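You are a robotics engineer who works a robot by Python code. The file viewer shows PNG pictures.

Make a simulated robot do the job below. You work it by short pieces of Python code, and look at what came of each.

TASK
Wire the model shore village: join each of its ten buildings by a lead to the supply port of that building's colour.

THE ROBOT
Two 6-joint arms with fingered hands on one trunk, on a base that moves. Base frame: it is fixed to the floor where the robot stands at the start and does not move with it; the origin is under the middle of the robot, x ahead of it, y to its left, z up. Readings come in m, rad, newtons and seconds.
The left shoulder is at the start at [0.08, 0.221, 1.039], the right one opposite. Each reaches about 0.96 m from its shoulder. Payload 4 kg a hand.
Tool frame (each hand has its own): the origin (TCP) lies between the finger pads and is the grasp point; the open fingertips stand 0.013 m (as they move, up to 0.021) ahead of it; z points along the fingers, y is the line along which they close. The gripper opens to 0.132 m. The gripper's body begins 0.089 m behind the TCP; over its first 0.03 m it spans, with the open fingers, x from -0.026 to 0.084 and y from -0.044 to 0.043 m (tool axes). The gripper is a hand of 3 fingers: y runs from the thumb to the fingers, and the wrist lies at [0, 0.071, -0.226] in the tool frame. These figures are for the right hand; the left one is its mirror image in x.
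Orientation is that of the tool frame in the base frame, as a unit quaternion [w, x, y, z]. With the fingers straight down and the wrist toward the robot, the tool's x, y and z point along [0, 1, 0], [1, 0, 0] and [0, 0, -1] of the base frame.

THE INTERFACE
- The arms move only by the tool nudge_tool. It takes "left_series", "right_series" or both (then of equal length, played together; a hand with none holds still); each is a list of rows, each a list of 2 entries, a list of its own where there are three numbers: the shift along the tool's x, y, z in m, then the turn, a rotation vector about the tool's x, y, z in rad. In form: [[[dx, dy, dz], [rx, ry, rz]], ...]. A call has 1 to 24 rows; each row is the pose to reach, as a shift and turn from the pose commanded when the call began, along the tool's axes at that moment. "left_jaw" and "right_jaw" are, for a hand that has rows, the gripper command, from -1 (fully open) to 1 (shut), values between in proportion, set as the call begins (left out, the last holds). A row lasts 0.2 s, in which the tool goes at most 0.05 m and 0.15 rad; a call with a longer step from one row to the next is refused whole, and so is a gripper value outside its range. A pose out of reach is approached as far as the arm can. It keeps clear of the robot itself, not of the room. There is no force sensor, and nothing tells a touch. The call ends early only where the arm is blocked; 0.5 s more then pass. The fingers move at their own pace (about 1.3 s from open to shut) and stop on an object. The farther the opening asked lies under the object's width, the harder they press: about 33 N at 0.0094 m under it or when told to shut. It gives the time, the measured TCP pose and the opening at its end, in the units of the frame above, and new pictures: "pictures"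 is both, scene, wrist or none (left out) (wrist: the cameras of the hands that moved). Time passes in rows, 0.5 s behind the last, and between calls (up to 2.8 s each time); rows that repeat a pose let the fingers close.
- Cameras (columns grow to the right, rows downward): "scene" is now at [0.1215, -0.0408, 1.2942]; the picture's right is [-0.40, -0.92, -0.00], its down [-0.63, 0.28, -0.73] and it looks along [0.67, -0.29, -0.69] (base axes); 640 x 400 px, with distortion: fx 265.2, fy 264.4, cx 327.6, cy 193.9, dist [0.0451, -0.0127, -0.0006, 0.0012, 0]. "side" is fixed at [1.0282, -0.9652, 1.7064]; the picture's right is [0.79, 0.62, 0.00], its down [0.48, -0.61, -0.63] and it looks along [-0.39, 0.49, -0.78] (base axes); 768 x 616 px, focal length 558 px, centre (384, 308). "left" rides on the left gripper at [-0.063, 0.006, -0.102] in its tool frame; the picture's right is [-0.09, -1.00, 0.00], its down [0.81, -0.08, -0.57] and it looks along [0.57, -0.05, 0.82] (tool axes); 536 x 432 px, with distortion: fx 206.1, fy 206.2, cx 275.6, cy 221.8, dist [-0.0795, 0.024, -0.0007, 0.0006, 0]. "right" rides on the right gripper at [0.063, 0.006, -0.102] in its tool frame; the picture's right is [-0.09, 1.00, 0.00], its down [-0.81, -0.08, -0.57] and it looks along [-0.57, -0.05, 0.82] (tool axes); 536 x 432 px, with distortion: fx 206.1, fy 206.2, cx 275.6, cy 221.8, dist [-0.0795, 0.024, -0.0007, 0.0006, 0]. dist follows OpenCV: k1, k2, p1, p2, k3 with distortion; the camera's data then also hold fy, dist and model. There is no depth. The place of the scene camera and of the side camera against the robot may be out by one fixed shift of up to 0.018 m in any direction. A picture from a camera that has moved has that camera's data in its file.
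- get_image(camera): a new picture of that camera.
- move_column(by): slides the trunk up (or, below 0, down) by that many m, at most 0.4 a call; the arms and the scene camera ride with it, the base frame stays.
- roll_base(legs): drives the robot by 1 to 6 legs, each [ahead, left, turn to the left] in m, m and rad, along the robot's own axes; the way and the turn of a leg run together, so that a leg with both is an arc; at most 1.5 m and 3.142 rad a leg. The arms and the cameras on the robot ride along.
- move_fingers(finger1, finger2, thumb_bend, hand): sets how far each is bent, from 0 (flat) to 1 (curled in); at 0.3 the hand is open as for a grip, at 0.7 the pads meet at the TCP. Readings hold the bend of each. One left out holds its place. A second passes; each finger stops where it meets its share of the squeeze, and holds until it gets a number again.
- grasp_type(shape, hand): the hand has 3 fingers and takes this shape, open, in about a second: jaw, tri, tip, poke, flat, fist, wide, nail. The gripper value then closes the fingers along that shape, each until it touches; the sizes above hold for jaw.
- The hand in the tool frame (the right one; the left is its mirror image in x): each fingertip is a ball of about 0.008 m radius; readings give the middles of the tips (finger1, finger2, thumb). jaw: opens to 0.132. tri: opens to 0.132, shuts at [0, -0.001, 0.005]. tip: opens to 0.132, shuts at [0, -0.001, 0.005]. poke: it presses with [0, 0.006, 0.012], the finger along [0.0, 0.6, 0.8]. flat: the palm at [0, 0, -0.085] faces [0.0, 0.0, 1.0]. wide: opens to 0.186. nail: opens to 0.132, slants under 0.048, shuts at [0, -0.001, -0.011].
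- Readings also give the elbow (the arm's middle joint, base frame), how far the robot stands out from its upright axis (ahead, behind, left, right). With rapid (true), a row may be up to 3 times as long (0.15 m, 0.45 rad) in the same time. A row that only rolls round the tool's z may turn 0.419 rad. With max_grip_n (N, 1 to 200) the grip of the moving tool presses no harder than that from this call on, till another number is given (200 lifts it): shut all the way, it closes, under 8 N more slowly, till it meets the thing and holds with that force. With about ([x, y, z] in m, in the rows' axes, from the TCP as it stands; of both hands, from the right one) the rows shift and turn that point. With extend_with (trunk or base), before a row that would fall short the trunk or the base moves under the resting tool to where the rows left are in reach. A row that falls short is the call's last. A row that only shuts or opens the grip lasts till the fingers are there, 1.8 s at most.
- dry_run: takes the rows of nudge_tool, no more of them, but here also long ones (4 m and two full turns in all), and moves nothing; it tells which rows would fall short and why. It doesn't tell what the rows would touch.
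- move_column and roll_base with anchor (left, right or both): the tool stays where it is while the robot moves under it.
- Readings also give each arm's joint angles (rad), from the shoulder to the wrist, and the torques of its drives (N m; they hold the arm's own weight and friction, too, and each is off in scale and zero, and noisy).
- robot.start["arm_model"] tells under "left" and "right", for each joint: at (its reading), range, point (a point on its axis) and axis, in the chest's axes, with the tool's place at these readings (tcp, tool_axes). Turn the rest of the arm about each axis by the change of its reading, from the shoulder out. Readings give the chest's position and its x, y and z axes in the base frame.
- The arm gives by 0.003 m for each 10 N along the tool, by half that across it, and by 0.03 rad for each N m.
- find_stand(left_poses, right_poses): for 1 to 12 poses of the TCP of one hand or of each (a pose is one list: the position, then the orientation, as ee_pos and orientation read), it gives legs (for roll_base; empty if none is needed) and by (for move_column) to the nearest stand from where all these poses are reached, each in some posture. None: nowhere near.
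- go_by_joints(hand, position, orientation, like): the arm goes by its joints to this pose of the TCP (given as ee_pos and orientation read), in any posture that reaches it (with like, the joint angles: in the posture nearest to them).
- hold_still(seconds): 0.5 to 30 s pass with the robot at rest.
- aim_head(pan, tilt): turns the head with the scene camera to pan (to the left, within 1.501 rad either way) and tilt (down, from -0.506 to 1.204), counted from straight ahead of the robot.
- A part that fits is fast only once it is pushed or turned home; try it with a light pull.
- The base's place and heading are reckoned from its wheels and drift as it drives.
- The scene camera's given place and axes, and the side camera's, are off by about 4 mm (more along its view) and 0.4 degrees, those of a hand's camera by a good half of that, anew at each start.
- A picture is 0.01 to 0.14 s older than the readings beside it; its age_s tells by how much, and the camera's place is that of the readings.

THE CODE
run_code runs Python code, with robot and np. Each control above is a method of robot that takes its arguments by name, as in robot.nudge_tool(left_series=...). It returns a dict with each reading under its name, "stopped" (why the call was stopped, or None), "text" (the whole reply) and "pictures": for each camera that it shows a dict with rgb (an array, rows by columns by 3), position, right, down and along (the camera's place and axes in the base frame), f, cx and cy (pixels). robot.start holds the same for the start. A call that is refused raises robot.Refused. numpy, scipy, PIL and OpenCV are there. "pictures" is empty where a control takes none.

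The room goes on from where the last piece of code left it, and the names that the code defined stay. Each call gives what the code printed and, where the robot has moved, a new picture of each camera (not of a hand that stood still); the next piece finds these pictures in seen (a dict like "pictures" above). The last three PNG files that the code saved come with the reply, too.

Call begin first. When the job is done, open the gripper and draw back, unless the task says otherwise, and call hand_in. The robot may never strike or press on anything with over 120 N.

Request:
begin()

```text
The code runs in /workdir/runs/start0.
t: 0.0
left_ee_pos: [0.6885, 0.4417, 0.4651]
left_orientation: [0.104, 0.686, 0.685, 0.225]
left_grip_width: 0.1318
left_shape: jaw
left_bend: [0.3, 0.3, 0.3]
left_fingertips: [[-0.0118, 0.0737, 0.0052], [0.0118, 0.0733, 0.0045], [0.0, -0.0755, 0.0041]]
left_joint angles: [0.311, 0.661, 0.0, 0.812, -0.215, -1.648, -0.25]
left_joint torques: [-0.33, 22.53, -1.1, 8.55, 0.07, -0.08, -0.3]
left_elbow: [0.33, 0.2989, 0.7672]
right_ee_pos: [0.0952, -0.8814, 1.0937]
right_orientation: [0.0, 0.706, 0.708, -0.002]
right_grip_width: 0.1319
right_shape: jaw
right_bend: [0.3, 0.3, 0.3]
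right_fingertips: [[0.0125, 0.0737, 0.005], [-0.0121, 0.0746, 0.0048], [-0.0004, -0.0747, 0.0037]]
right_joint angles: [1.445, 1.899, 0.0, 0.155, -0.78, -2.009, -1.808]
right_joint torques: [2.26, 35.38, 0.22, 5.8, -0.27, 0.05, -0.01]
right_elbow: [0.1214, -0.5607, 1.1983]
trunk travel left (down, up): [-0.291, 0.549]
robot x, y, heading: [0.0033, -0.0019, -0.005]
stands out: [0.769, 0.29, 0.464, 0.93]
chest position: [0.0019, -0.0011, 1.039]
chest axes: [[1.0, 0.0, -0.0021], [0.0, 1.0, 0.0015], [0.0021, -0.0015, 1.0]]
head pan, tilt: [-0.414, 0.752]
at 0 s; pictures: scene, right, left, side
```

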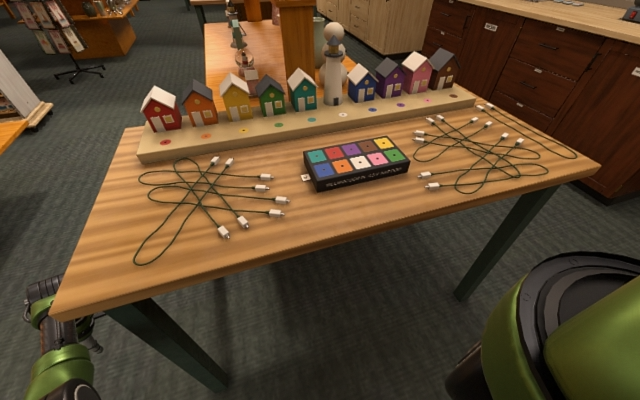

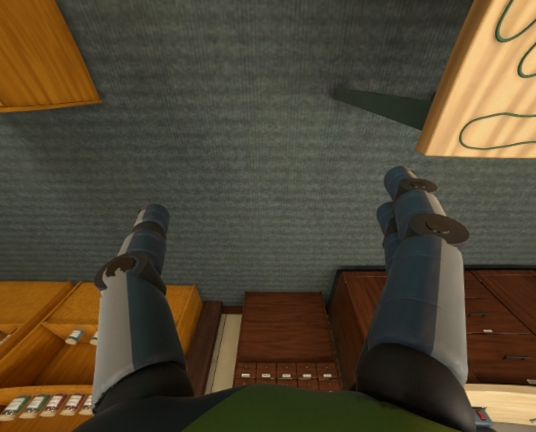

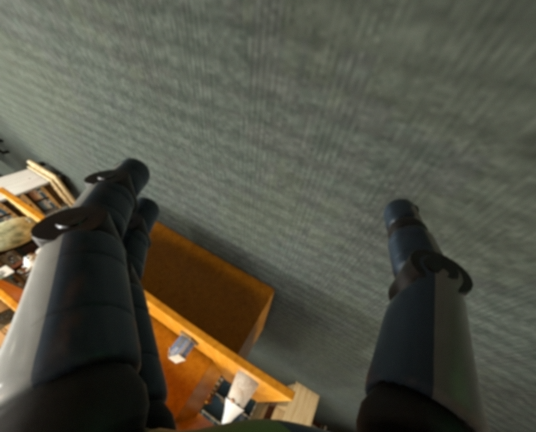

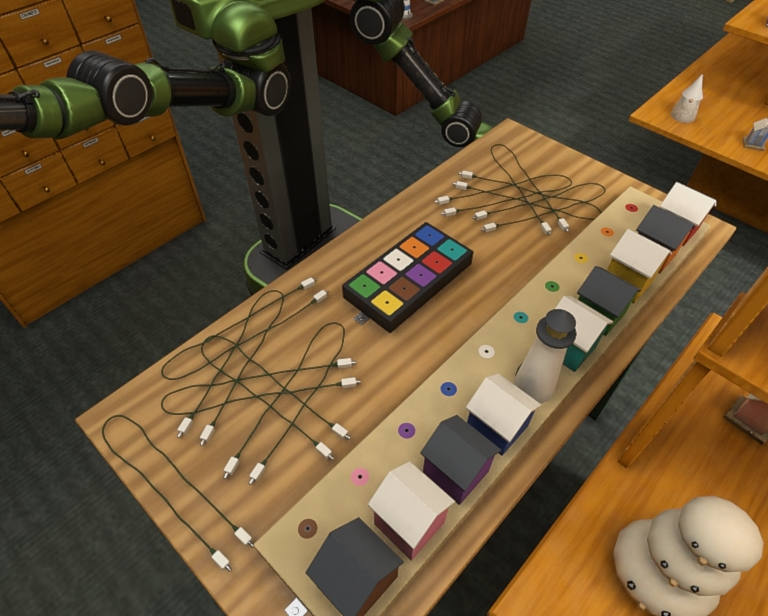

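```python
import cv2, time, json
from PIL import Image
S=robot.start
print(S.keys())
for k,v in S['pictures'].items():
    print(k,{a:(b if a!='rgb' else b.shape) for a,b in v.items()})
print(S['arm_model'])
def save(name,img,box=None,scale=1):
    if box is not None:
        img=img[box[1]:box[3],box[0]:box[2]]
    if scale!=1: img=cv2.resize(img,None,fx=scale,fy=scale,interpolation=cv2.INTER_CUBIC)
    Image.fromarray(img).save(name)
save('a.png',S['pictures']['side']['rgb'],(60,250,460,600),3)
save('b.png',S['pictures']['side']['rgb'],(330,110,730,400),3)
save('c.png',S['pictures']['scene']['rgb'],(110,10,610,280),3)
```

```text
dict_keys(['stopped', 'text', 't', 'left_ee_pos', 'left_orientation', 'left_grip_width', 'left_shape', 'left_bend', 'left_fingertips', 'left_joint angles', 'left_joint torques', 'left_elbow', 'right_ee_pos', 'right_orientation', 'right_grip_width', 'right_shape', 'right_bend', 'right_fingertips', 'right_joint angles', 'right_joint torques', 'right_elbow', 'trunk travel left (down, up)', 'robot x, y, heading', 'stands out', 'chest position', 'chest axes', 'head pan, tilt', 'pictures', 'arm_model'])
scene {'position': array([ 0.1215, -0.0408,  1.2942]), 'right': array([-4.022e-01, -9.156e-01, -5.000e-04]), 'down': array([-0.6275,  0.276 , -0.728 ]), 'along': array([ 0.6667, -0.2925, -0.6856]), 'f': 265.2, 'cx': 327.6, 'cy': 193.9, 'fy': 264.4, 'dist': array([ 0.0451, -0.0127, -0.0006,  0.0012,  0.    ]), 'model': 'radial', 'age_s': 0.024, 'rgb': (400, 640, 3)}
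right {'position': array([ 0.1016, -0.8178,  1.198 ]), 'right': array([ 0.9957, -0.0926, -0.0011]), 'down': array([-0.0751, -0.8138,  0.5762]), 'along': array([-0.0542, -0.5737, -0.8173]), 'f': 206.1, 'cx': 275.6, 'cy': 221.8, 'fy': 206.2, 'dist': array([-0.0795,  0.024 , -0.0007,  0.0006,  0.    ]), 'model': 'radial', 'age_s': 0.042, 'rgb': (432, 536, 3)}
left {'position': array([0.6498, 0.3627, 0.5471]), 'right': array([-0.8846, -0.0517, -0.4634]), 'down': array([-0.3585,  0.7111,  0.6049]), 'along': array([ 0.2983,  0.7012, -0.6475]), 'f': 206.1, 'cx': 275.6, 'cy': 221.8, 'fy': 206.2, 'dist': array([-0.0795,  0.024 , -0.0007,  0.0006,  0.    ]), 'model': 'radial', 'age_s': 0.05, 'rgb': (432, 536, 3)}
side {'position': array([ 1.0282, -0.9652,  1.7064]), 'right': array([0.7876, 0.6162, 0.    ]), 'down': array([ 0.4807, -0.6145, -0.6255]), 'along': array([-0.3854,  0.4927, -0.7802]), 'f': 558.1, 'cx': 384.0, 'cy': 308.0, 'age_s': 0.037, 'rgb': (616, 768, 3)}
{'left': {'at': [0.31032, 0.66148, 0.0, 0.81228, -0.2152, -1.64724, -0.24958], 'range': [[-1.8675, 1.8675], [-1.15192, 2.16421], [0.0, 0.0], [0.03491, 2.56563], [-2.86234, 2.86234], [-2.00713, 2.00713], [-3.00197, 3.00197]], 'point': [[0.0775, 0.2225, 0.1036], [0.0778, 0.2223, 0.0], [0.1438, 0.2433, -0.0887], [0.3262, 0.3014, -0.2722], [0.4266, 0.3335, -0.3204], [0.647, 0.4041, -0.3425], [0.6313, 0.4146, -0.4099]], 'axis': [[-0.0021, 0.0015, 1.0], [0.3053, -0.9522, 0.002], [0.0, 0.0, 0.0], [0.3053, -0.9522, 0.002], [-0.948, -0.3038, 0.0952], [0.2791, -0.9369, -0.2106], [0.2251, -0.1494, 0.9628]], 'slides': [False, False, False, False, False, False, False], 'tcp': [0.6864, 0.4436, -0.5723], 'tool_axes': [[-0.0399, 0.9859, 0.1623], [0.8904, -0.0386, 0.4535], [0.4534, 0.1626, -0.8764]]}, 'right': {'at': [1.44548, 1.89874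, 0.0, 0.15481, -0.78086, -2.00905, -1.80729], 'range': [[-1.8675, 1.8675], [-1.15192, 2.16421], [0.0, 0.0], [0.03491, 2.56563], [-2.86234, 2.86234], [-2.00713, 2.00713], [-3.00197, 3.00197]], 'point': [[0.0775, -0.2192, 0.1042], [0.0778, -0.2193, 0.0006], [0.091, -0.3249, 0.037], [0.1202, -0.5592, 0.1579], [0.1345, -0.6728, 0.1753], [0.16, -0.877, 0.2837], [0.1152, -0.8773, 0.2299]], 'axis': [[0.0021, -0.0015, -1.0], [-0.9922, -0.1249, -0.002], [0.0, 0.0, 0.0], [-0.9922, -0.1249, -0.002], [0.1096, -0.8781, 0.4658], [-0.7469, 0.2364, 0.6215], [-0.6403, -0.0041, -0.7681]], 'slides': [False, False, False, False, False, False, False], 'tcp': [0.09, -0.8781, 0.0578], 'tool_axes': [[-0.001, 1.0, -0.0045], [1.0, 0.001, 0.0032], [0.0032, -0.0045, -1.0]]}}
at 0 s; pictures: a.png, b.png, c.png
```

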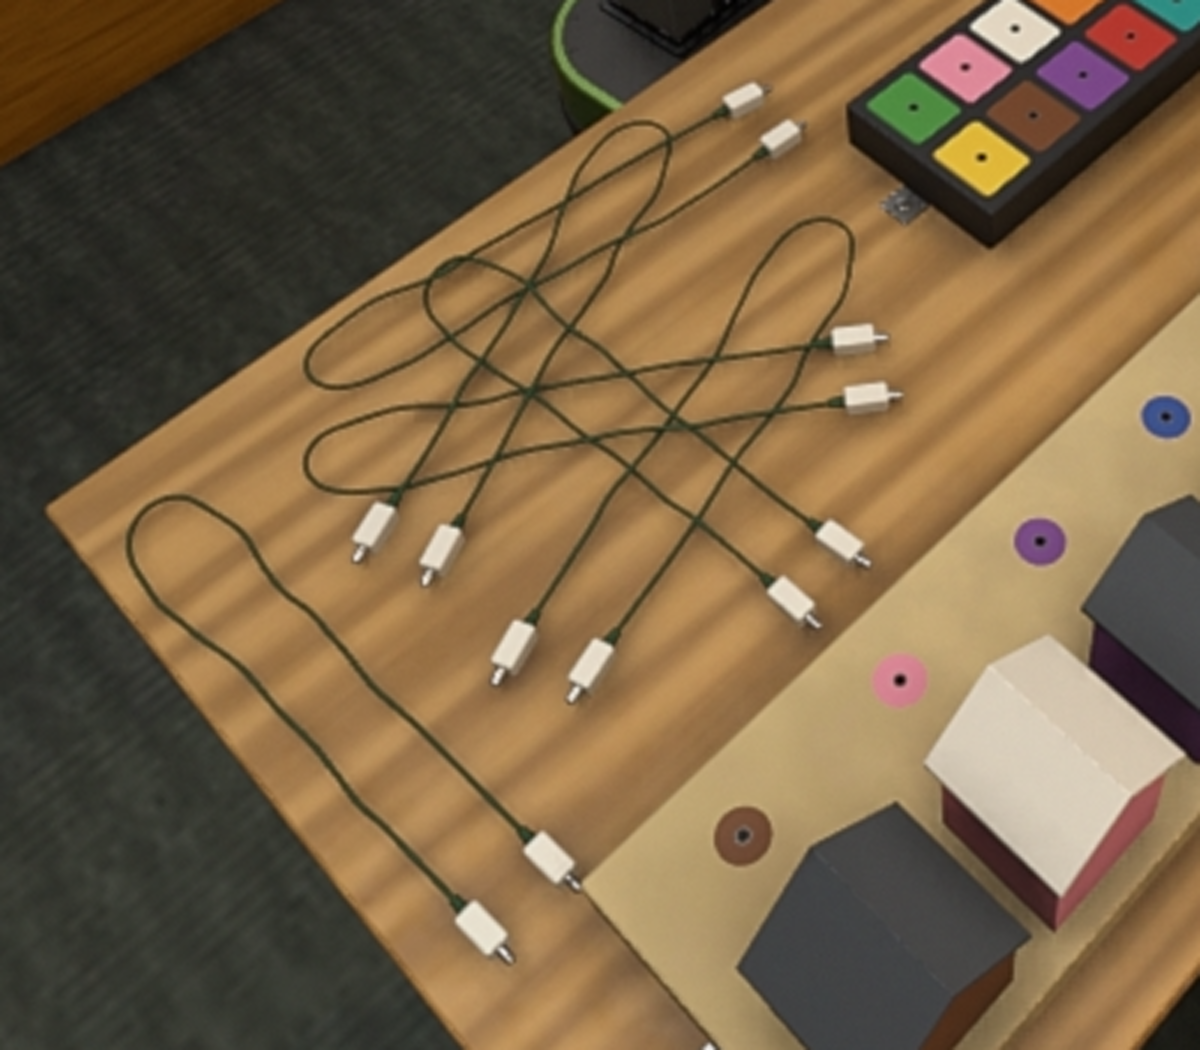

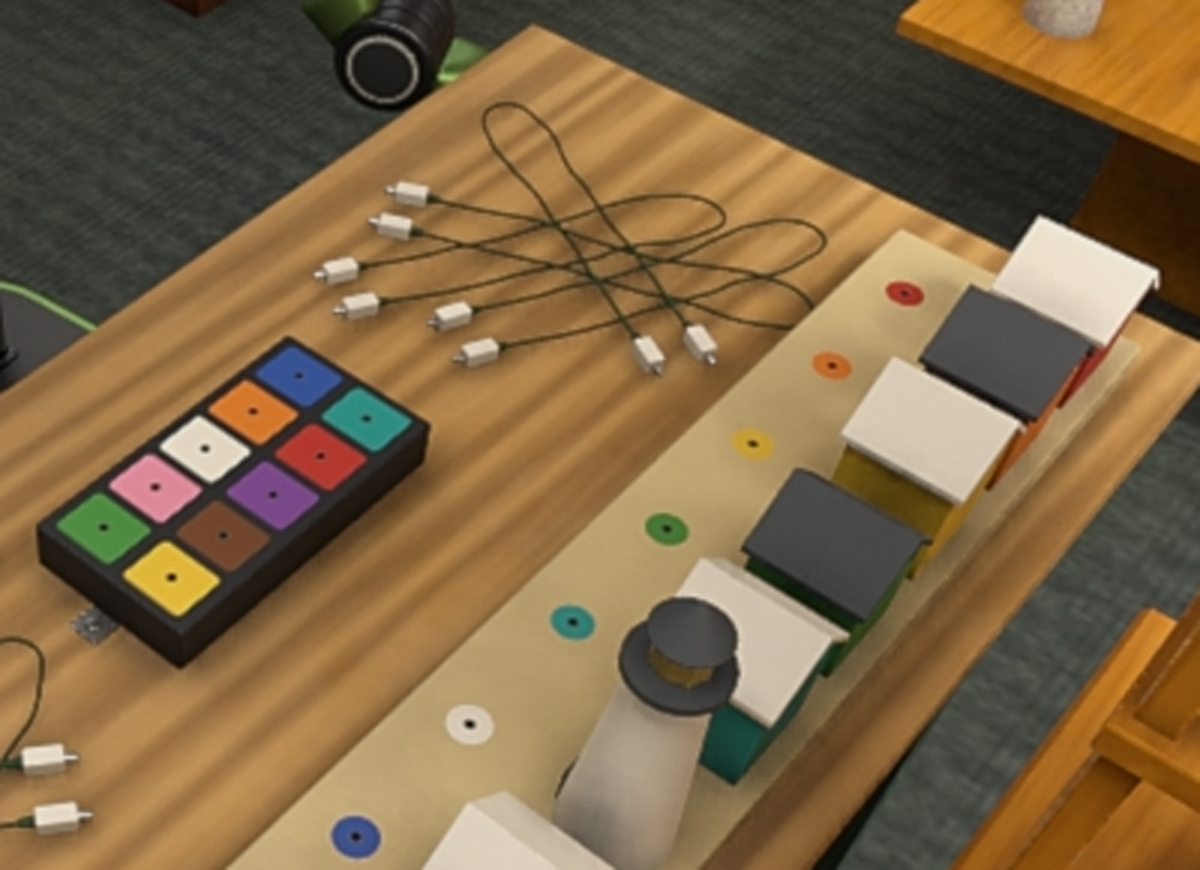

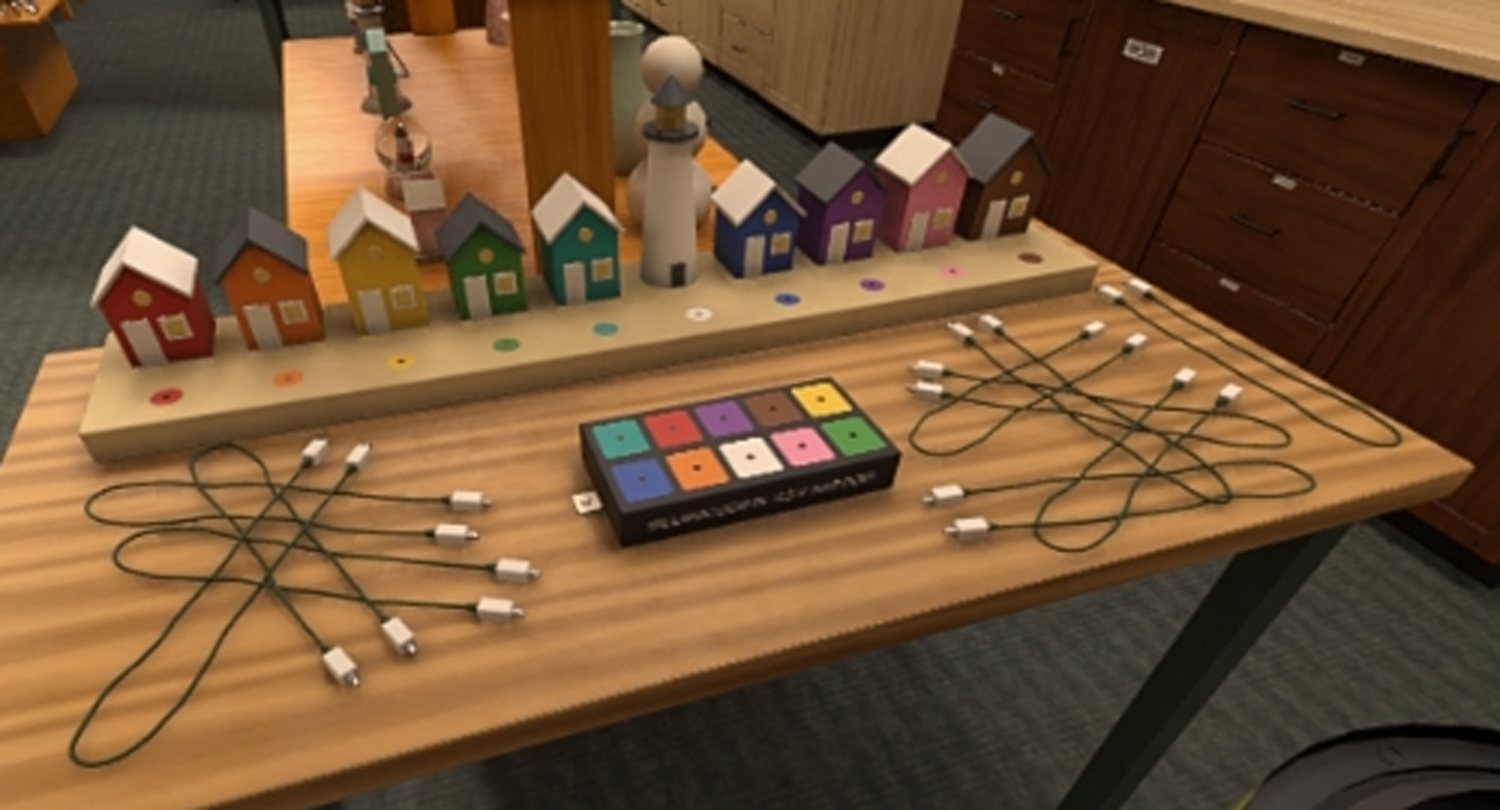

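```python
lib = r'''
import numpy as np, cv2, time, json, pickle, os
from PIL import Image
from scipy.spatial.transform import Rotation as Rot
np.set_printoptions(precision=4,suppress=True,linewidth=160)
def save(name,img,box=None,scale=1):
    if box is not None:
        img=img[max(0,box[1]):box[3],max(0,box[0]):box[2]]
    if scale!=1: img=cv2.resize(img,None,fx=scale,fy=scale,interpolation=cv2.INTER_CUBIC)
    Image.fromarray(np.ascontiguousarray(img)).save(name)
def Kof(c):
    return np.array([[c['f'],0,c['cx']],[0,c.get('fy',c['f']),c['cy']],[0,0,1.]]), np.array(c.get('dist',np.zeros(5)),float)
def Rof(c):
    R=np.array([c['right'],c['down'],c['along']],float).T
    u,s,vt=np.linalg.svd(R); return u@vt
def ray(c,uv):
    K,d=Kof(c)
    uv=np.array(uv,float).reshape(-1,1,2)
    n=cv2.undistortPointsIter(uv,K,d,None,None,(cv2.TERM_CRITERIA_COUNT|cv2.TERM_CRITERIA_EPS,50,1e-10)).reshape(-1,2)
    v=np.c_[n,np.ones(len(n))]@Rof(c).T
    v/=np.linalg.norm(v,axis=1)[:,None]
    return v[0] if len(v)==1 else v
def proj(c,P):
    K,d=Kof(c)
    P=np.array(P,float); one=P.ndim==1
    Q=(P.reshape(-1,3)-c['position'])@Rof(c)
    x=Q[:,0]/Q[:,2]; y=Q[:,1]/Q[:,2]; r2=x*x+y*y
    k=1+d[0]*r2+d[1]*r2*r2+d[4]*r2**3
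    xd=x*k+2*d[2]*x*y+d[3]*(r2+2*x*x); yd=y*k+d[2]*(r2+2*y*y)+2*d[3]*x*y
    uv=np.c_[K[0,0]*xd+K[0,2],K[1,1]*yd+K[1,2]]
    return uv[0] if one else uv
def onz(c,uv,z):
    v=ray(c,uv); p=np.array(c['position'])
    if v.ndim==1: return p+v*(z-p[2])/v[2]
    return p+v*((z-p[2])/v[:,2])[:,None]
def tri(obs):
    A=np.zeros((3,3)); b=np.zeros(3)
    for c,uv in obs:
        v=ray(c,uv); M=np.eye(3)-np.outer(v,v); A+=M; b+=M@c['position']
    P=np.linalg.solve(A,b)
    return P,[float(np.linalg.norm(proj(c,P)-uv)) for c,uv in obs]
def ortho(c,x0,x1,y0,y1,z,res=0.001):
    # picture seen from above: up = +x, right = -y
    xs=np.arange(x1,x0,-res); ys=np.arange(y1,y0,-res)
    Y,X=np.meshgrid(ys,xs)
    P=np.c_[X.ravel(),Y.ravel(),np.full(X.size,z)]
    uv=proj(c,P).astype(np.float32)
    Q=(P-c['position'])@Rof(c)
    bad=(Q[:,2]<0.01)|(np.hypot(Q[:,0],Q[:,1])>2.2*Q[:,2])
    uv[bad]=-10
    return cv2.remap(c['rgb'],uv[:,0].reshape(X.shape),uv[:,1].reshape(X.shape),cv2.INTER_CUBIC)
def q2R(q): return Rot.from_quat([q[1],q[2],q[3],q[0]]).as_matrix()
def R2q(R):
    x,y,z,w=Rot.from_matrix(R).as_quat(); return [float(w),float(x),float(y),float(z)]
'''
open('/workdir/lib0.py','w').write(lib)
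exec(lib)
sc=S['pictures']['scene']; sd=S['pictures']['side']
def fromb(x,y): return (330+(x+.5)/3-.5,110+(y+.5)/3-.5)
def froma(x,y): return (60+(x+.5)/3-.5,250+(y+.5)/3-.5)
def fromc(x,y): return (110+(x+.5)/3-.5,10+(y+.5)/3-.5)
pts={'Hred':((166,397),fromb(904,293)),'Horange':((288,378),fromb(831,366)),'Hyellow':((401,361),fromb(752,444)),'Hgreen':((507,344),fromb(666,529)),'Hteal':((605,329),fromb(572,622)),'Hwhite':((699,314),fromb(469,724)),'Hblue':((787,299),fromb(356,836)),'Hpurple':((872,285),froma(1040,541)),'Hpink':((953,271),froma(899,680)),'Hbrown':((1030,258),froma(743,835)),
'Steal':((620,438),fromb(366,419)),'Sred':((672,428),fromb(320,456)),'Spurple':((723,418),fromb(272,495)),'Sbrown':((772,408),fromb(223,535)),'Syellow':((821,399),fromb(171,577)),'Sblue':((642,479),fromb(298,375)),'Sorange':((697,468),fromb(253,411)),'Swhite':((750,457),fromb(205,449)),'Spink':((802,446),fromb(155,487)),'Sgreen':((853,435),fromb(103,527)),
'tableNR':((1472,466),froma(47,511)),'plug':((467,500),fromb(478,352)),'plug2':((946,494),froma(782,138)),'lh':((672,76),fromb(695,628))}
P0={}
for k,(a,b) in pts.items():
    P,e=tri([(sc,fromc(*a)),(sd,b)]); P0[k]=P; print(k,P,np.round(e,1))
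```

```text
Hred [0.8778 0.1097 0.8917] [1.5 1.7]
Horange [0.8684 0.0054 0.8919] [1.7 2.1]
Hyellow [ 0.8586 -0.0982  0.8918] [1.7 2.4]
Hgreen [ 0.8491 -0.2028  0.8924] [1.7 2.7]
Hteal [ 0.8396 -0.306   0.8917] [1.9 3.2]
Hwhite [ 0.8301 -0.4107  0.8918] [1.9 3.5]
Hblue [ 0.8212 -0.5147  0.8924] [2.1 4.1]
Hpurple [ 0.8119 -0.6198  0.8927] [2.1 4.4]
Hpink [ 0.8026 -0.7248  0.8935] [2.3 5. ]
Hbrown [ 0.7934 -0.8289  0.894 ] [2.4 5.5]
Steal [ 0.6449 -0.2442  0.8977] [2.1 2.6]
Sred [ 0.6404 -0.2915  0.8977] [2.2 2.9]
Spurple [ 0.6362 -0.3394  0.8977] [2.3 3.1]
Sbrown [ 0.6322 -0.3869  0.898 ] [2.4 3.3]
Syellow [ 0.6276 -0.435   0.8979] [2.3 3.4]
Sblue [ 0.5846 -0.2387  0.8985] [2.1 2.5]
Sorange [ 0.5807 -0.286   0.8979] [2.1 2.5]
Swhite [ 0.5768 -0.3337  0.8973] [2.3 2.9]
Spink [ 0.5724 -0.3814  0.8976] [2.4 3.1]
Sgreen [ 0.5683 -0.4296  0.898 ] [2.5 3.3]
tableNR [ 0.3575 -0.935   0.8571] [4.3 5. ]
plug [ 0.6552 -0.1086  0.866 ] [2.  2.3]
plug2 [ 0.5004 -0.4831  0.8663] [2.7 3.3]
lh [ 0.9336 -0.4254  1.087 ] [3.4 7.1]
at 0 s; pictures: none, as the robot has not moved
```

```python
for n,uv in {'NL':(508,119),'NR':(76,420),'FL':(735,228)}.items(): print(n,onz(sd,uv,0.857))
for n,uv in {'NL':(51,314),'NR':(601,165),'FL':(125,128)}.items(): print(n,onz(sc,uv,0.857))
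o=ortho(sd,0.3,1.1,-1.05,0.35,0.86,0.001)
save('a.png',o)
r=robot.get_image(camera='side'); print(r.keys(), r['text'])
```

```text
NL [0.4704 0.2867 0.857 ]
NR [ 0.3496 -0.9377  0.857 ]
FL [1.0787 0.2258 0.857 ]
NL [0.4679 0.2873 0.857 ]
NR [ 0.3599 -0.9247  0.857 ]
FL [1.0862 0.2395 0.857 ]
dict_keys(['stopped', 'text', 'taken', 'pictures']) taken
at 0 s; pictures: a.png
```

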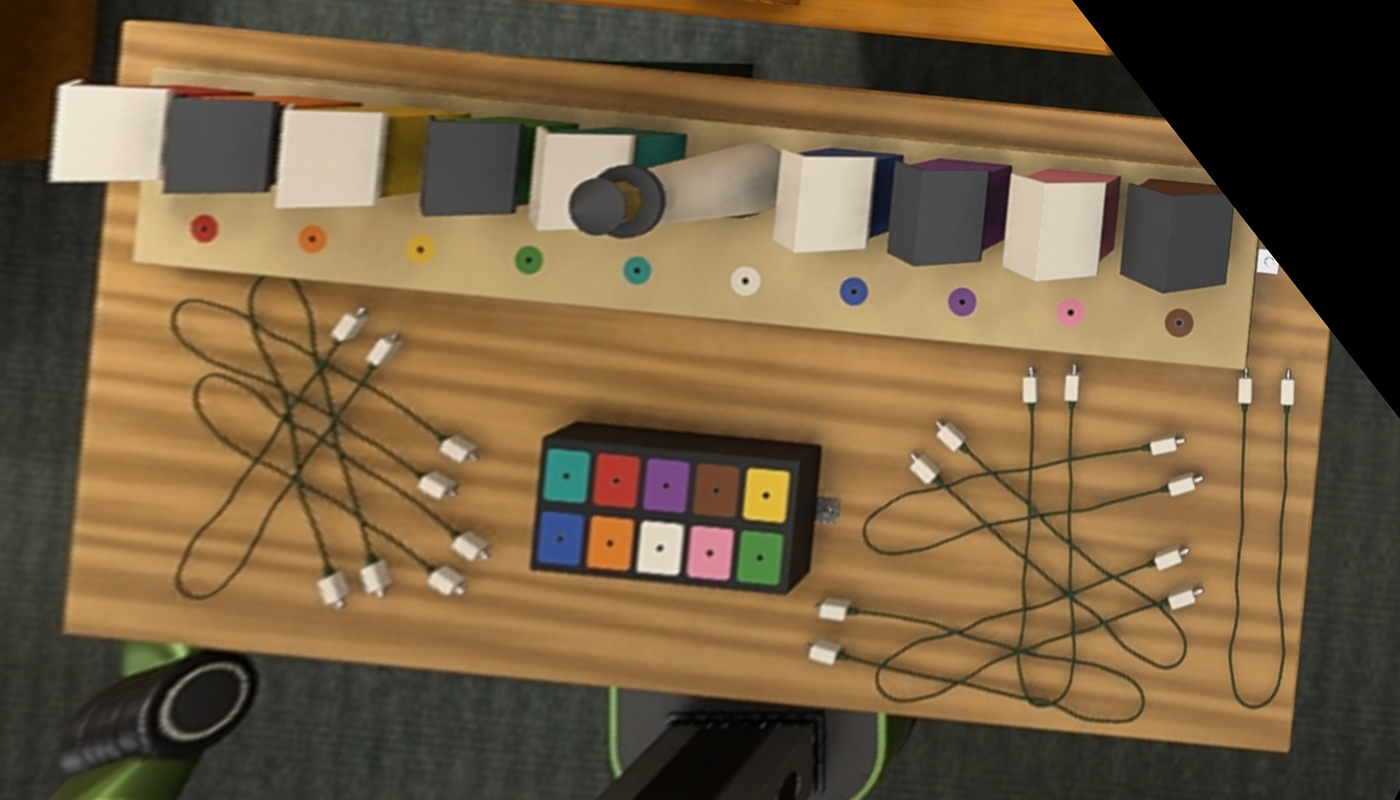

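```python
lib1 = r'''
AM=robot.start['arm_model']
JI=[0,1,3,4,5,6]
def rod(a,t):
    K=np.array([[0,-a[2],a[1]],[a[2],0,-a[0]],[-a[1],a[0],0]])
    return np.eye(3)+np.sin(t)*K+(1-np.cos(t))*K@K
MOD={}
for h in ('left','right'):
    m=AM[h]; ax=np.array(m['axis'],float); 
    for i in JI: ax[i]/=np.linalg.norm(ax[i])
    R0=np.array(m['tool_axes']).T; u,s,vt=np.linalg.svd(R0)
    MOD[h]=dict(at=np.array(m['at']),rng=np.array(m['range']),pt=np.array(m['point']),ax=ax,tcp=np.array(m['tcp']),R0=u@vt)
def fk(h,q,full=False):
    m=MOD[h]; R=np.eye(3); t=np.zeros(3); pts=[]; axs=[]
    for i in JI:
        pts.append(R@m['pt'][i]+t); axs.append(R@m['ax'][i])
        Ri=rod(m['ax'][i],q[i]-m['at'][i]); ti=m['pt'][i]-Ri@m['pt'][i]
        t=R@ti+t; R=R@Ri
    p=R@m['tcp']+t; Rt=R@m['R0']
    if full: return p,Rt,np.array(pts),np.array(axs)
    return p,Rt
def rotvec(R):
    return cv2.Rodrigues(R)[0].ravel()
def ik(h,p,R,q0,it=60,margin=0.03):
    m=MOD[h]; q=np.array(q0,float); lo=m['rng'][JI,0]+margin; hi=m['rng'][JI,1]-margin
    for k in range(it):
        pc,Rc,pts,axs=fk(h,q,True)
        e=np.r_[p-pc,0.3*rotvec(R@Rc.T)]
        if np.linalg.norm(e)<2e-4: return q,True
        J=np.vstack([np.cross(axs,pc-pts).T,0.3*axs.T])
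        dq=J.T@np.linalg.solve(J@J.T+1e-4*np.eye(6),e)
        n=np.abs(dq).max()
        if n>0.5: dq*=0.5/n
        q[JI]=np.clip(q[JI]+dq,lo,hi)
    return q,False
'''
open('/workdir/lib1.py','w').write(lib1); exec(lib1)
for h in ('left','right'):
    p,R,pts,axs=fk(h,np.zeros(7),True); print(h,p,'\n',R,'\n',pts,'\n',axs)
ims=[]
for shp in ('tri','tip','nail','jaw'):
    r=robot.grasp_type(shape=shp,hand='right'); print(shp,'open',r['right_fingertips'],r['right_bend'],r['right_grip_width'])
    for j in (0.6,1.0):
        r=robot.nudge_tool(right_series=[[[0,0,0],[0,0,0]]],right_jaw=j,max_grip_n=10,pictures='wrist'); print(shp,j,r['right_fingertips'],r['right_bend'],r['right_grip_width'],r['t'])
        ims.append(r['pictures']['right']['rgb'])
save('a.png',np.vstack([np.hstack(ims[0::2]),np.hstack(ims[1::2])]))
print(r['text'])
```

```text
left [ 0.1708  0.221  -0.9351] 
 [[-0.      0.7645  0.6446]
 [ 1.      0.0009 -0.001 ]
 [-0.0014  0.6446 -0.7645]] 
 [[ 0.0775  0.2225  0.1036]
 [ 0.0778  0.2223 -0.    ]
 [ 0.1165  0.2218 -0.3749]
 [ 0.0788  0.2216 -0.4845]
 [ 0.0794  0.2213 -0.717 ]
 [ 0.0796  0.2212 -0.787 ]] 
 [[-0.0021  0.0015  1.    ]
 [-0.     -1.      0.0014]
 [-0.     -1.      0.0014]
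 [-0.0023  0.0014  1.    ]
 [-0.     -1.      0.0014]
 [-0.0023  0.0013  1.    ]]
right [ 0.1706 -0.2206 -0.9346] 
 [[ 0.      0.7647  0.6444]
 [ 1.      0.0008 -0.0009]
 [-0.0012  0.6444 -0.7647]] 
 [[ 0.0775 -0.2192  0.1042]
 [ 0.0777 -0.2193  0.0006]
 [ 0.1164 -0.2199 -0.3743]
 [ 0.0787 -0.22   -0.4838]
 [ 0.0792 -0.2203 -0.7164]
 [ 0.0794 -0.2204 -0.7864]] 
 [[ 0.0021 -0.0015 -1.    ]
 [-0.0001 -1.      0.0014]
 [-0.0001 -1.      0.0014]
 [ 0.0021 -0.0014 -1.    ]
 [-0.0001 -1.      0.0013]
 [ 0.0021 -0.0012 -1.    ]]
tri open [[0.0125, 0.0737, 0.005], [-0.0121, 0.0746, 0.0048], [-0.0004, -0.0747, 0.0037]] [0.3, 0.3, 0.3] 0.1319
tri 0.6 [[0.0113, 0.0219, 0.0057], [-0.0119, 0.0215, 0.0061], [0.0001, -0.0224, 0.0043]] [0.62, 0.62, 0.62] 0.0258 3.9
tri 1.0 [[0.0123, 0.0031, 0.0048], [-0.0117, 0.0033, 0.0044], [0.0008, -0.0036, 0.0014]] [0.72, 0.72, 0.71] 0.0001 5.7
tip open [[0.0121, 0.0656, 0.0079], [-0.0124, 0.0665, 0.0077], [0.0002, -0.0707, 0.0059]] [0.34, 0.34, 0.3] 0.1313
tip 0.6 [[0.0124, 0.0205, 0.0052], [-0.0115, 0.0206, 0.0051], [0.0003, -0.0224, 0.0036]] [0.62, 0.62, 0.62] 0.0258 9.4
tip 1.0 [[0.012, 0.0036, 0.0037], [-0.0122, 0.0026, 0.0043], [0.0, -0.0036, 0.0022]] [0.72, 0.72, 0.71] 0.0001 11.2
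nail open [[0.0115, 0.0649, 0.0086], [-0.0122, 0.0644, 0.0078], [-0.0003, -0.071, 0.0058]] [0.35, 0.35, 0.3] 0.1307
nail 0.6 [[0.0116, 0.0212, -0.0114], [-0.0117, 0.0208, -0.0114], [-0.0004, -0.0226, -0.0122]] [0.67, 0.67, 0.48] 0.0261 14.9
nail 1.0 [[0.0116, 0.0041, -0.0114], [-0.0124, 0.0032, -0.0114], [0.0005, -0.0028, -0.0137]] [0.76, 0.76, 0.62] 0.0 16.7
jaw open [[0.0121, 0.0715, 0.0075], [-0.0121, 0.0714, 0.0064], [0.0001, -0.0713, 0.0057]] [0.32, 0.32, 0.31] 0.1307
jaw 0.6 [[0.012, 0.0216, 0.0051], [-0.0116, 0.0214, 0.005], [-0.0005, -0.0219, 0.0039]] [0.62, 0.62, 0.62] 0.0269 20.1
jaw 1.0 [[0.0127, 0.0051, 0.0039], [-0.0119, 0.0048, 0.0039], [0.0001, -0.0028, 0.0035]] [0.71, 0.71, 0.7] 0.0 22.1
t: 22.1
left_ee_pos: [0.6883, 0.4418, 0.4648]
left_orientation: [0.104, 0.686, 0.685, 0.225]
left_grip_width: 0.1318
left_shape: jaw
left_bend: [0.3, 0.3, 0.3]
left_fingertips: [[-0.0118, 0.0737, 0.0052], [0.0118, 0.0733, 0.0045], [0.0, -0.0755, 0.0041]]
left_joint angles: [0.311, 0.661, 0.0, 0.81, -0.216, -1.646, -0.25]
left_joint torques: [-0.1, 22.2, -1.03, 8.42, 0.06, -0.09, -0.33]
left_elbow: [0.33, 0.2989, 0.7672]
right_ee_pos: [0.095, -0.8812, 1.0937]
right_orientation: [0.0, 0.706, 0.708, -0.001]
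right_grip_width: 0.0
right_shape: jaw
right_bend: [0.71, 0.71, 0.7]
right_fingertips: [[0.0127, 0.0051, 0.0039], [-0.0119, 0.0048, 0.0039], [0.0001, -0.0028, 0.0035]]
right_joint angles: [1.445, 1.899, 0.0, 0.155, -0.782, -2.009, -1.808]
right_joint torques: [1.24, 35.55, 1.16, 5.5, -0.27, 0.07, 0.1]
right_elbow: [0.1214, -0.5607, 1.1983]
right joints allow a turn about the tool's z of: [0.0, 0.0]
trunk travel left (down, up): [-0.291, 0.549]
robot x, y, heading: [0.0033, -0.0019, -0.005]
stands out: [0.769, 0.29, 0.463, 0.93]
chest position: [0.0019, -0.0011, 1.039]
chest axes: [[1.0, 0.0, -0.0021], [0.0, 1.0, 0.0015], [0.0021, -0.0015, 1.0]]
head pan, tilt: [-0.414, 0.752]
at 22 s; pictures: scene, right, side
```

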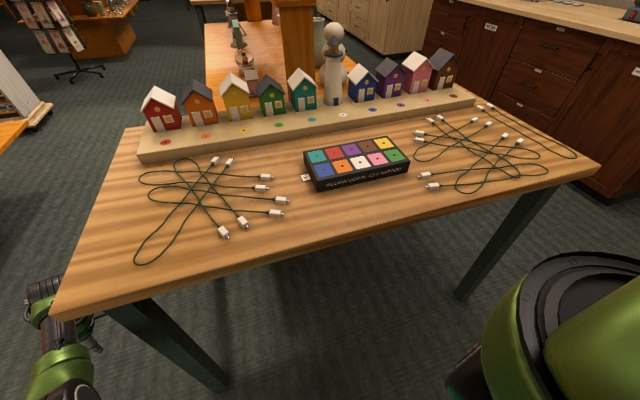

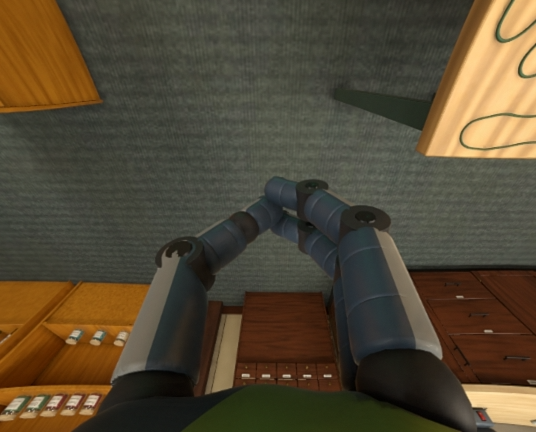

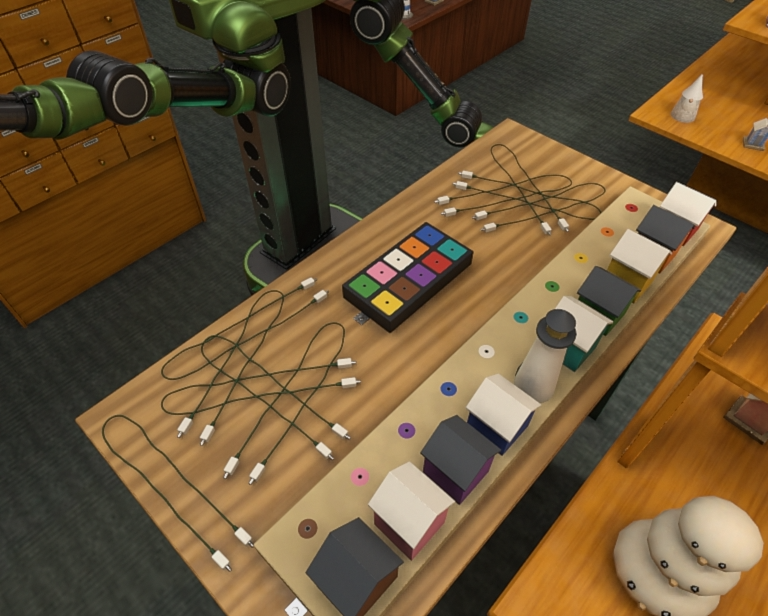

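View /workdir/runs/start0/a.png

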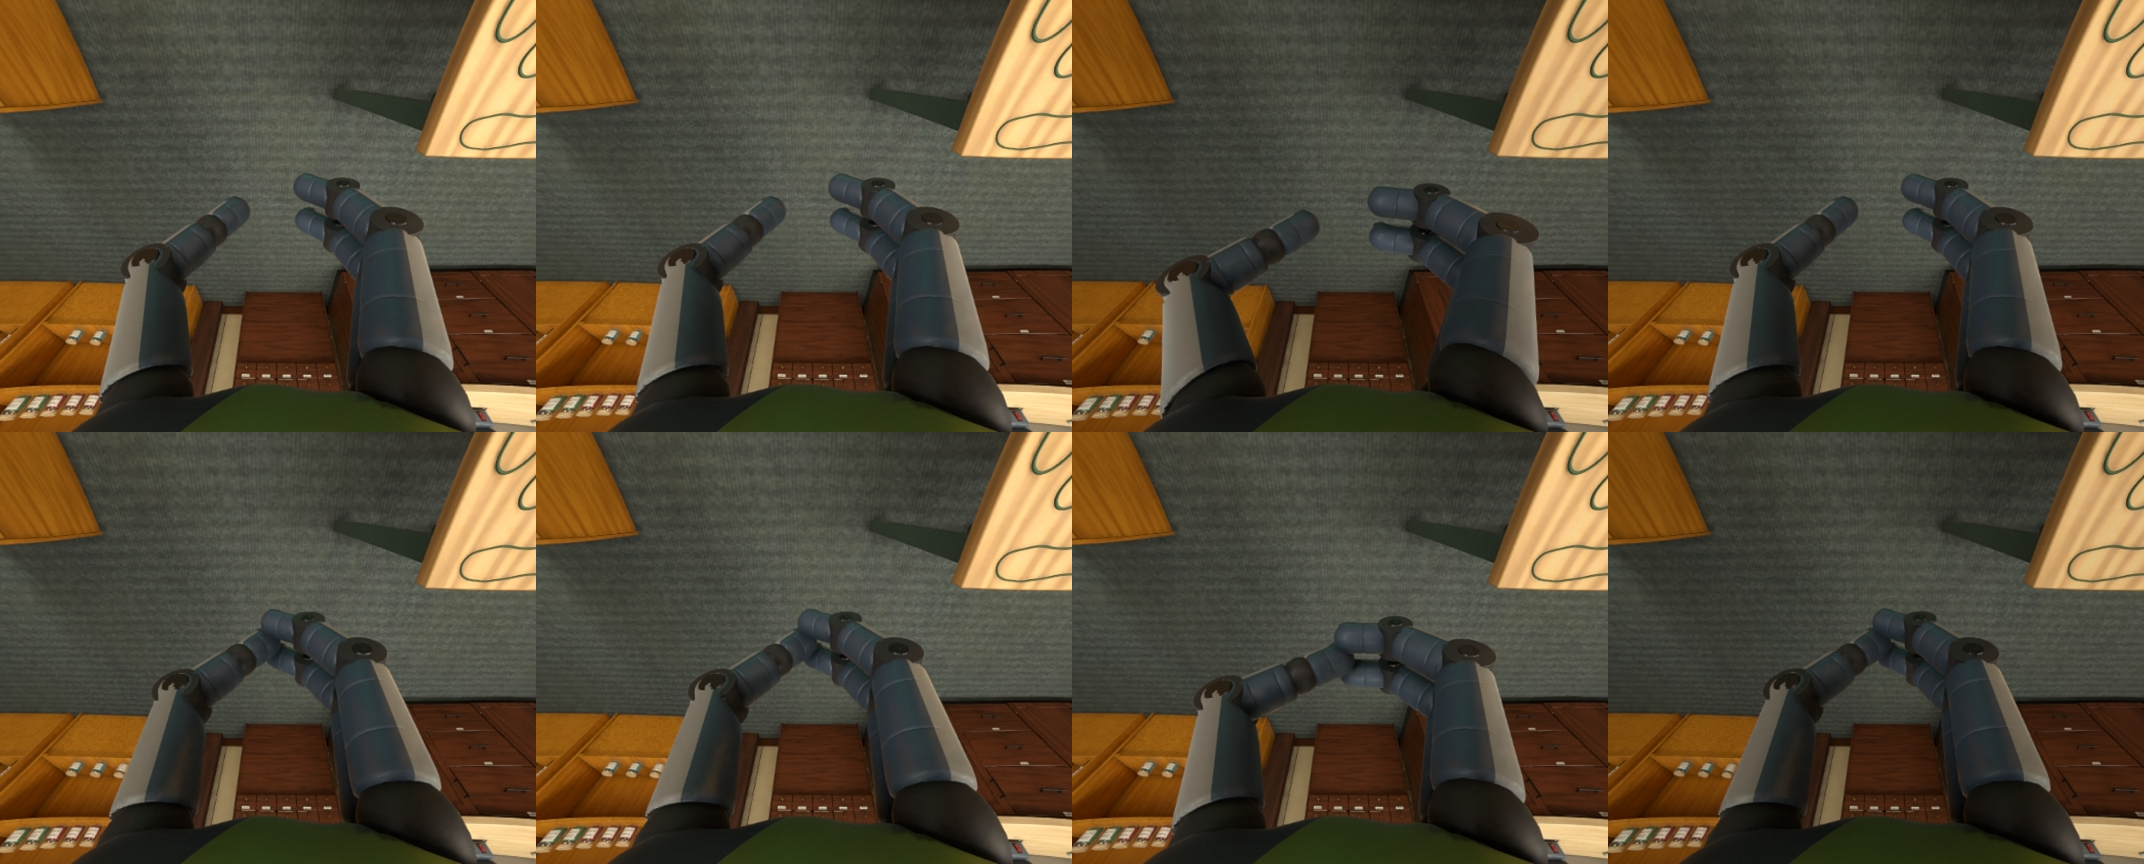

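```python
r=robot.aim_head(pan=1.0,tilt=0.7); a=r['pictures']['scene']; 
r=robot.aim_head(pan=-1.3,tilt=0.6); b=r['pictures']['scene']
r=robot.aim_head(pan=0.3,tilt=0.75); c=r['pictures']['scene']
save('look1.png',np.hstack([a['rgb'],b['rgb']]))
pickle.dump((a,b,c),open('look.pkl','wb'))
```

```text
at 29 s; pictures: scene, side, look1.png
```

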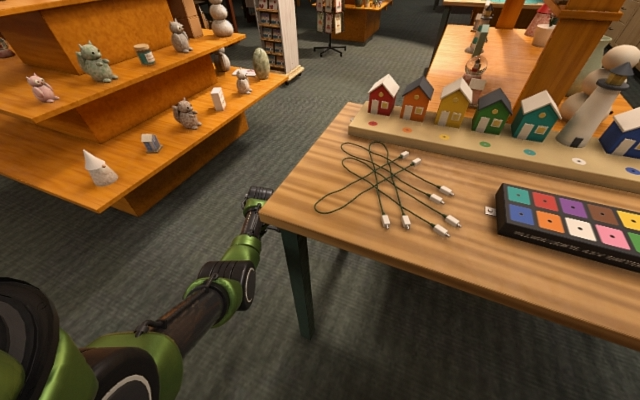

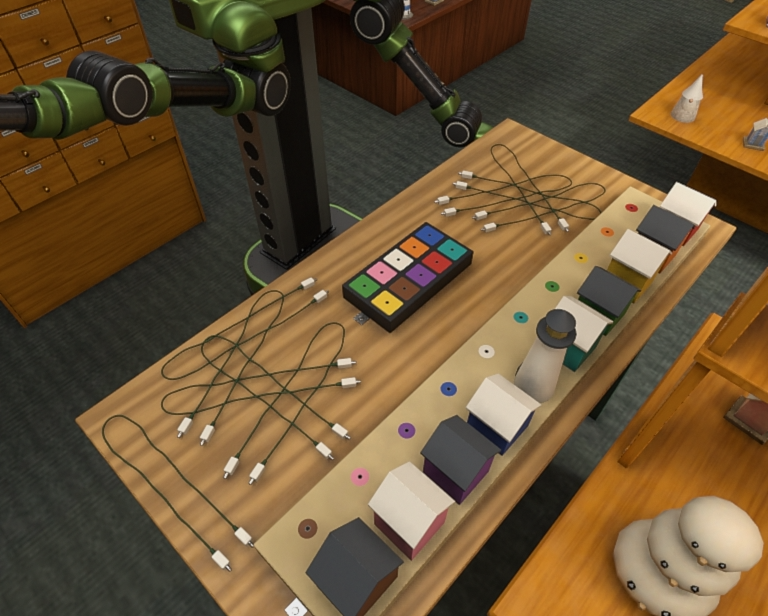

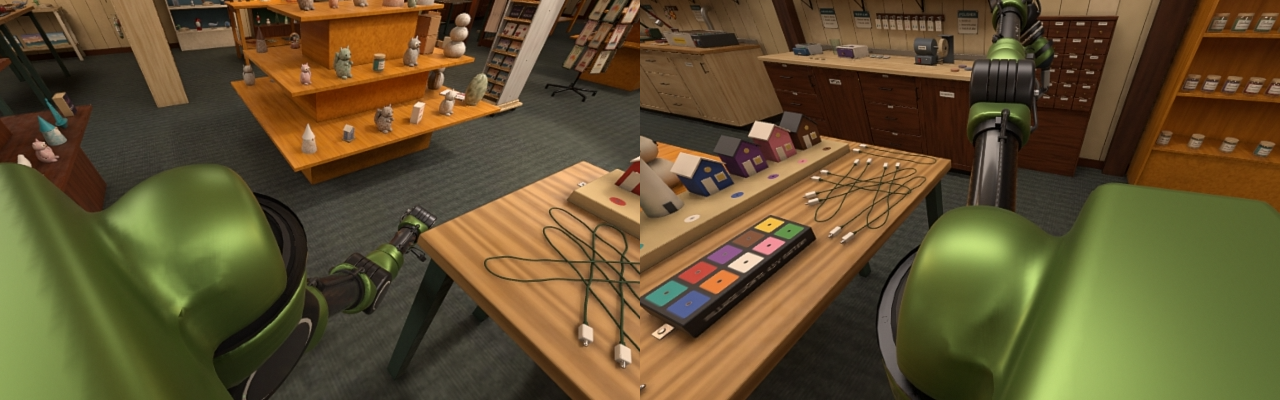

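```python
print(tri([(c,(98,210)),(sd,(630,117))]))
print(tri([(a,(296,168)),(sd,(630,117))]))
# cabinet behind
print('cabinet foot',onz(sd,(27,325),0),onz(sd,(203,221),0))
print('base edge',onz(sd,(247,262),0.2),onz(sd,(345,208),0.2))
print('counter foot right',onz(b,(400,168),0),onz(b,(220,150),0))
print('leg foot', onz(c,(307,337),0), onz(sc,(462,299),0))
```

```text
(array([0.5856, 1.1685, 0.4723]), [1.2554046186633414, 1.3722494785792352])
(array([0.5858, 1.1752, 0.4735]), [1.7097776095242467, 2.676360963169276])
cabinet foot [-0.839  -0.7948  0.    ] [-0.7609  0.0062  0.    ]
base edge [-0.2502 -0.1546  0.2   ] [-0.1591  0.2968  0.2   ]
counter foot right [-0.0107 -2.5858  0.    ] [ 1.9865 -2.4602  0.    ]
leg foot [0.5175 0.248  0.    ] [ 0.4161 -0.8947  0.    ]
at 29 s; pictures: none, as the robot has not moved
```

```python
lib2 = r'''
class G: pass
if 'g' not in globals(): g=G(); g.r=None
def upd(r):
    if 'left_ee_pos' in r: g.r=r
    if r.get('stopped'): print('STOPPED:',r['stopped'])
    return r
def pose(h,r=None):
    r=r or g.r
    return np.array(r[h+'_ee_pos']),q2R(r[h+'_orientation'])
def joints(h): return np.array(g.r[h+'_joint angles'])
def chest(r=None):
    r=r or g.r
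    R=np.array(r['chest axes']).T; u,s,vt=np.linalg.svd(R)
    return np.array(r['chest position']),u@vt
def fkw(h,q,ch=None):
    c,Rc=ch or chest(); p,R=fk(h,q); return c+Rc@p,Rc@R
def ikw(h,p,R,q0,ch=None,**k):
    c,Rc=ch or chest(); return ik(h,Rc.T@(p-c),Rc.T@R,q0,**k)
def expm(v): return Rot.from_rotvec(v).as_matrix()
def logm(R): return Rot.from_matrix(R).as_rotvec()
def interp(p0,R0,p1,R1,v=0.03,w=0.12,nmin=1):
    dv=logm(R1@R0.T); n=int(max(nmin,np.ceil(np.linalg.norm(p1-p0)/v),np.ceil(np.linalg.norm(dv)/w)))
    return [(p0+(p1-p0)*k/n,expm(dv*k/n)@R0) for k in range(1,n+1)]
def play(h,path,pictures=None,base=None,**kw):
    """path: list of world poses. rows are relative to base (default: measured pose)."""
    p0,R0=base if base is not None else pose(h)
    r=None
    for i in range(0,len(path),22):
        seg=path[i:i+22]
        rows=[[(R0.T@(p-p0)).tolist(),logm(R0.T@R).tolist()] for p,R in seg]
        a={h+'_series':rows}; a.update(kw)
        if pictures and i+22>=len(path): a['pictures']=pictures
        r=upd(robot.nudge_tool(**a))
        p0,R0=seg[-1]
        pm,Rm=pose(h)
        if r['stopped'] or np.linalg.norm(pm-p0)>0.02:
            print('off by',pm-p0,logm(Rm@R0.T)); r['bad']=True; break
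    return r
def goto(h,p,R=None,v=0.03,w=0.12,**kw):
    p0,R0=pose(h)
    if R is None: R=R0
    return play(h,interp(p0,R0,np.array(p,float),R,v,w),**kw)
def jpath(h,q0,q1,v=0.035,w=0.12):
    q0=np.array(q0); q1=np.array(q1)
    N=200; out=[]; pl,Rl=fkw(h,q0)
    prev=None
    for k in range(1,N+1):
        p,R=fkw(h,q0+(q1-q0)*k/N)
        if prev is not None and (np.linalg.norm(p-pl)>v or np.linalg.norm(logm(R@Rl.T))>w):
            out.append(prev); pl,Rl=prev
        prev=(p,R)
    out.append(prev); return out
def jgo(h,q1,**kw):
    q0=joints(h)
    return play(h,jpath(h,q0,q1),base=fkw(h,q0),**kw)
def st(h):
    p,R=pose(h); print(h,p,'z',R[:,2],'x',R[:,0],'q',joints(h),'w',g.r[h+'_grip_width'],'t',g.r['t'])
'''
open('/workdir/lib2.py','w').write(lib2); exec(lib2)
upd(robot.hold_still(seconds=0.5))
q=joints('left'); q[0]+=0.35
jgo('left',q); st('left')
upd(robot.move_column(by=0.35)); st('left'); st('right'); print(chest())
```

```text
left [0.5756 0.6363 0.4632] z [ 0.3637  0.3064 -0.8797] x [-0.3736  0.9131  0.1635] q [ 0.658  0.665  0.     0.805 -0.213 -1.646 -0.248] w 0.1318 t 31.1
left [0.5754 0.635  0.813 ] z [ 0.3637  0.3064 -0.8797] x [-0.3736  0.9131  0.1635] q [ 0.658  0.665  0.     0.803 -0.215 -1.644 -0.248] w 0.1318 t 35.5
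right [ 0.0961 -0.8822  1.4435] z [-0.0014 -0.0014 -1.    ] x [-0.      1.     -0.0014] q [ 1.445  1.894  0.     0.162 -0.784 -2.012 -1.81 ] w 0.0 t 35.5
(array([ 0.0019, -0.0008,  1.3887]), array([[ 1.    ,  0.    ,  0.0018],
       [ 0.    ,  1.    , -0.0009],
       [-0.0018,  0.0009,  1.    ]]))
at 36 s; pictures: scene, right, left, side
```

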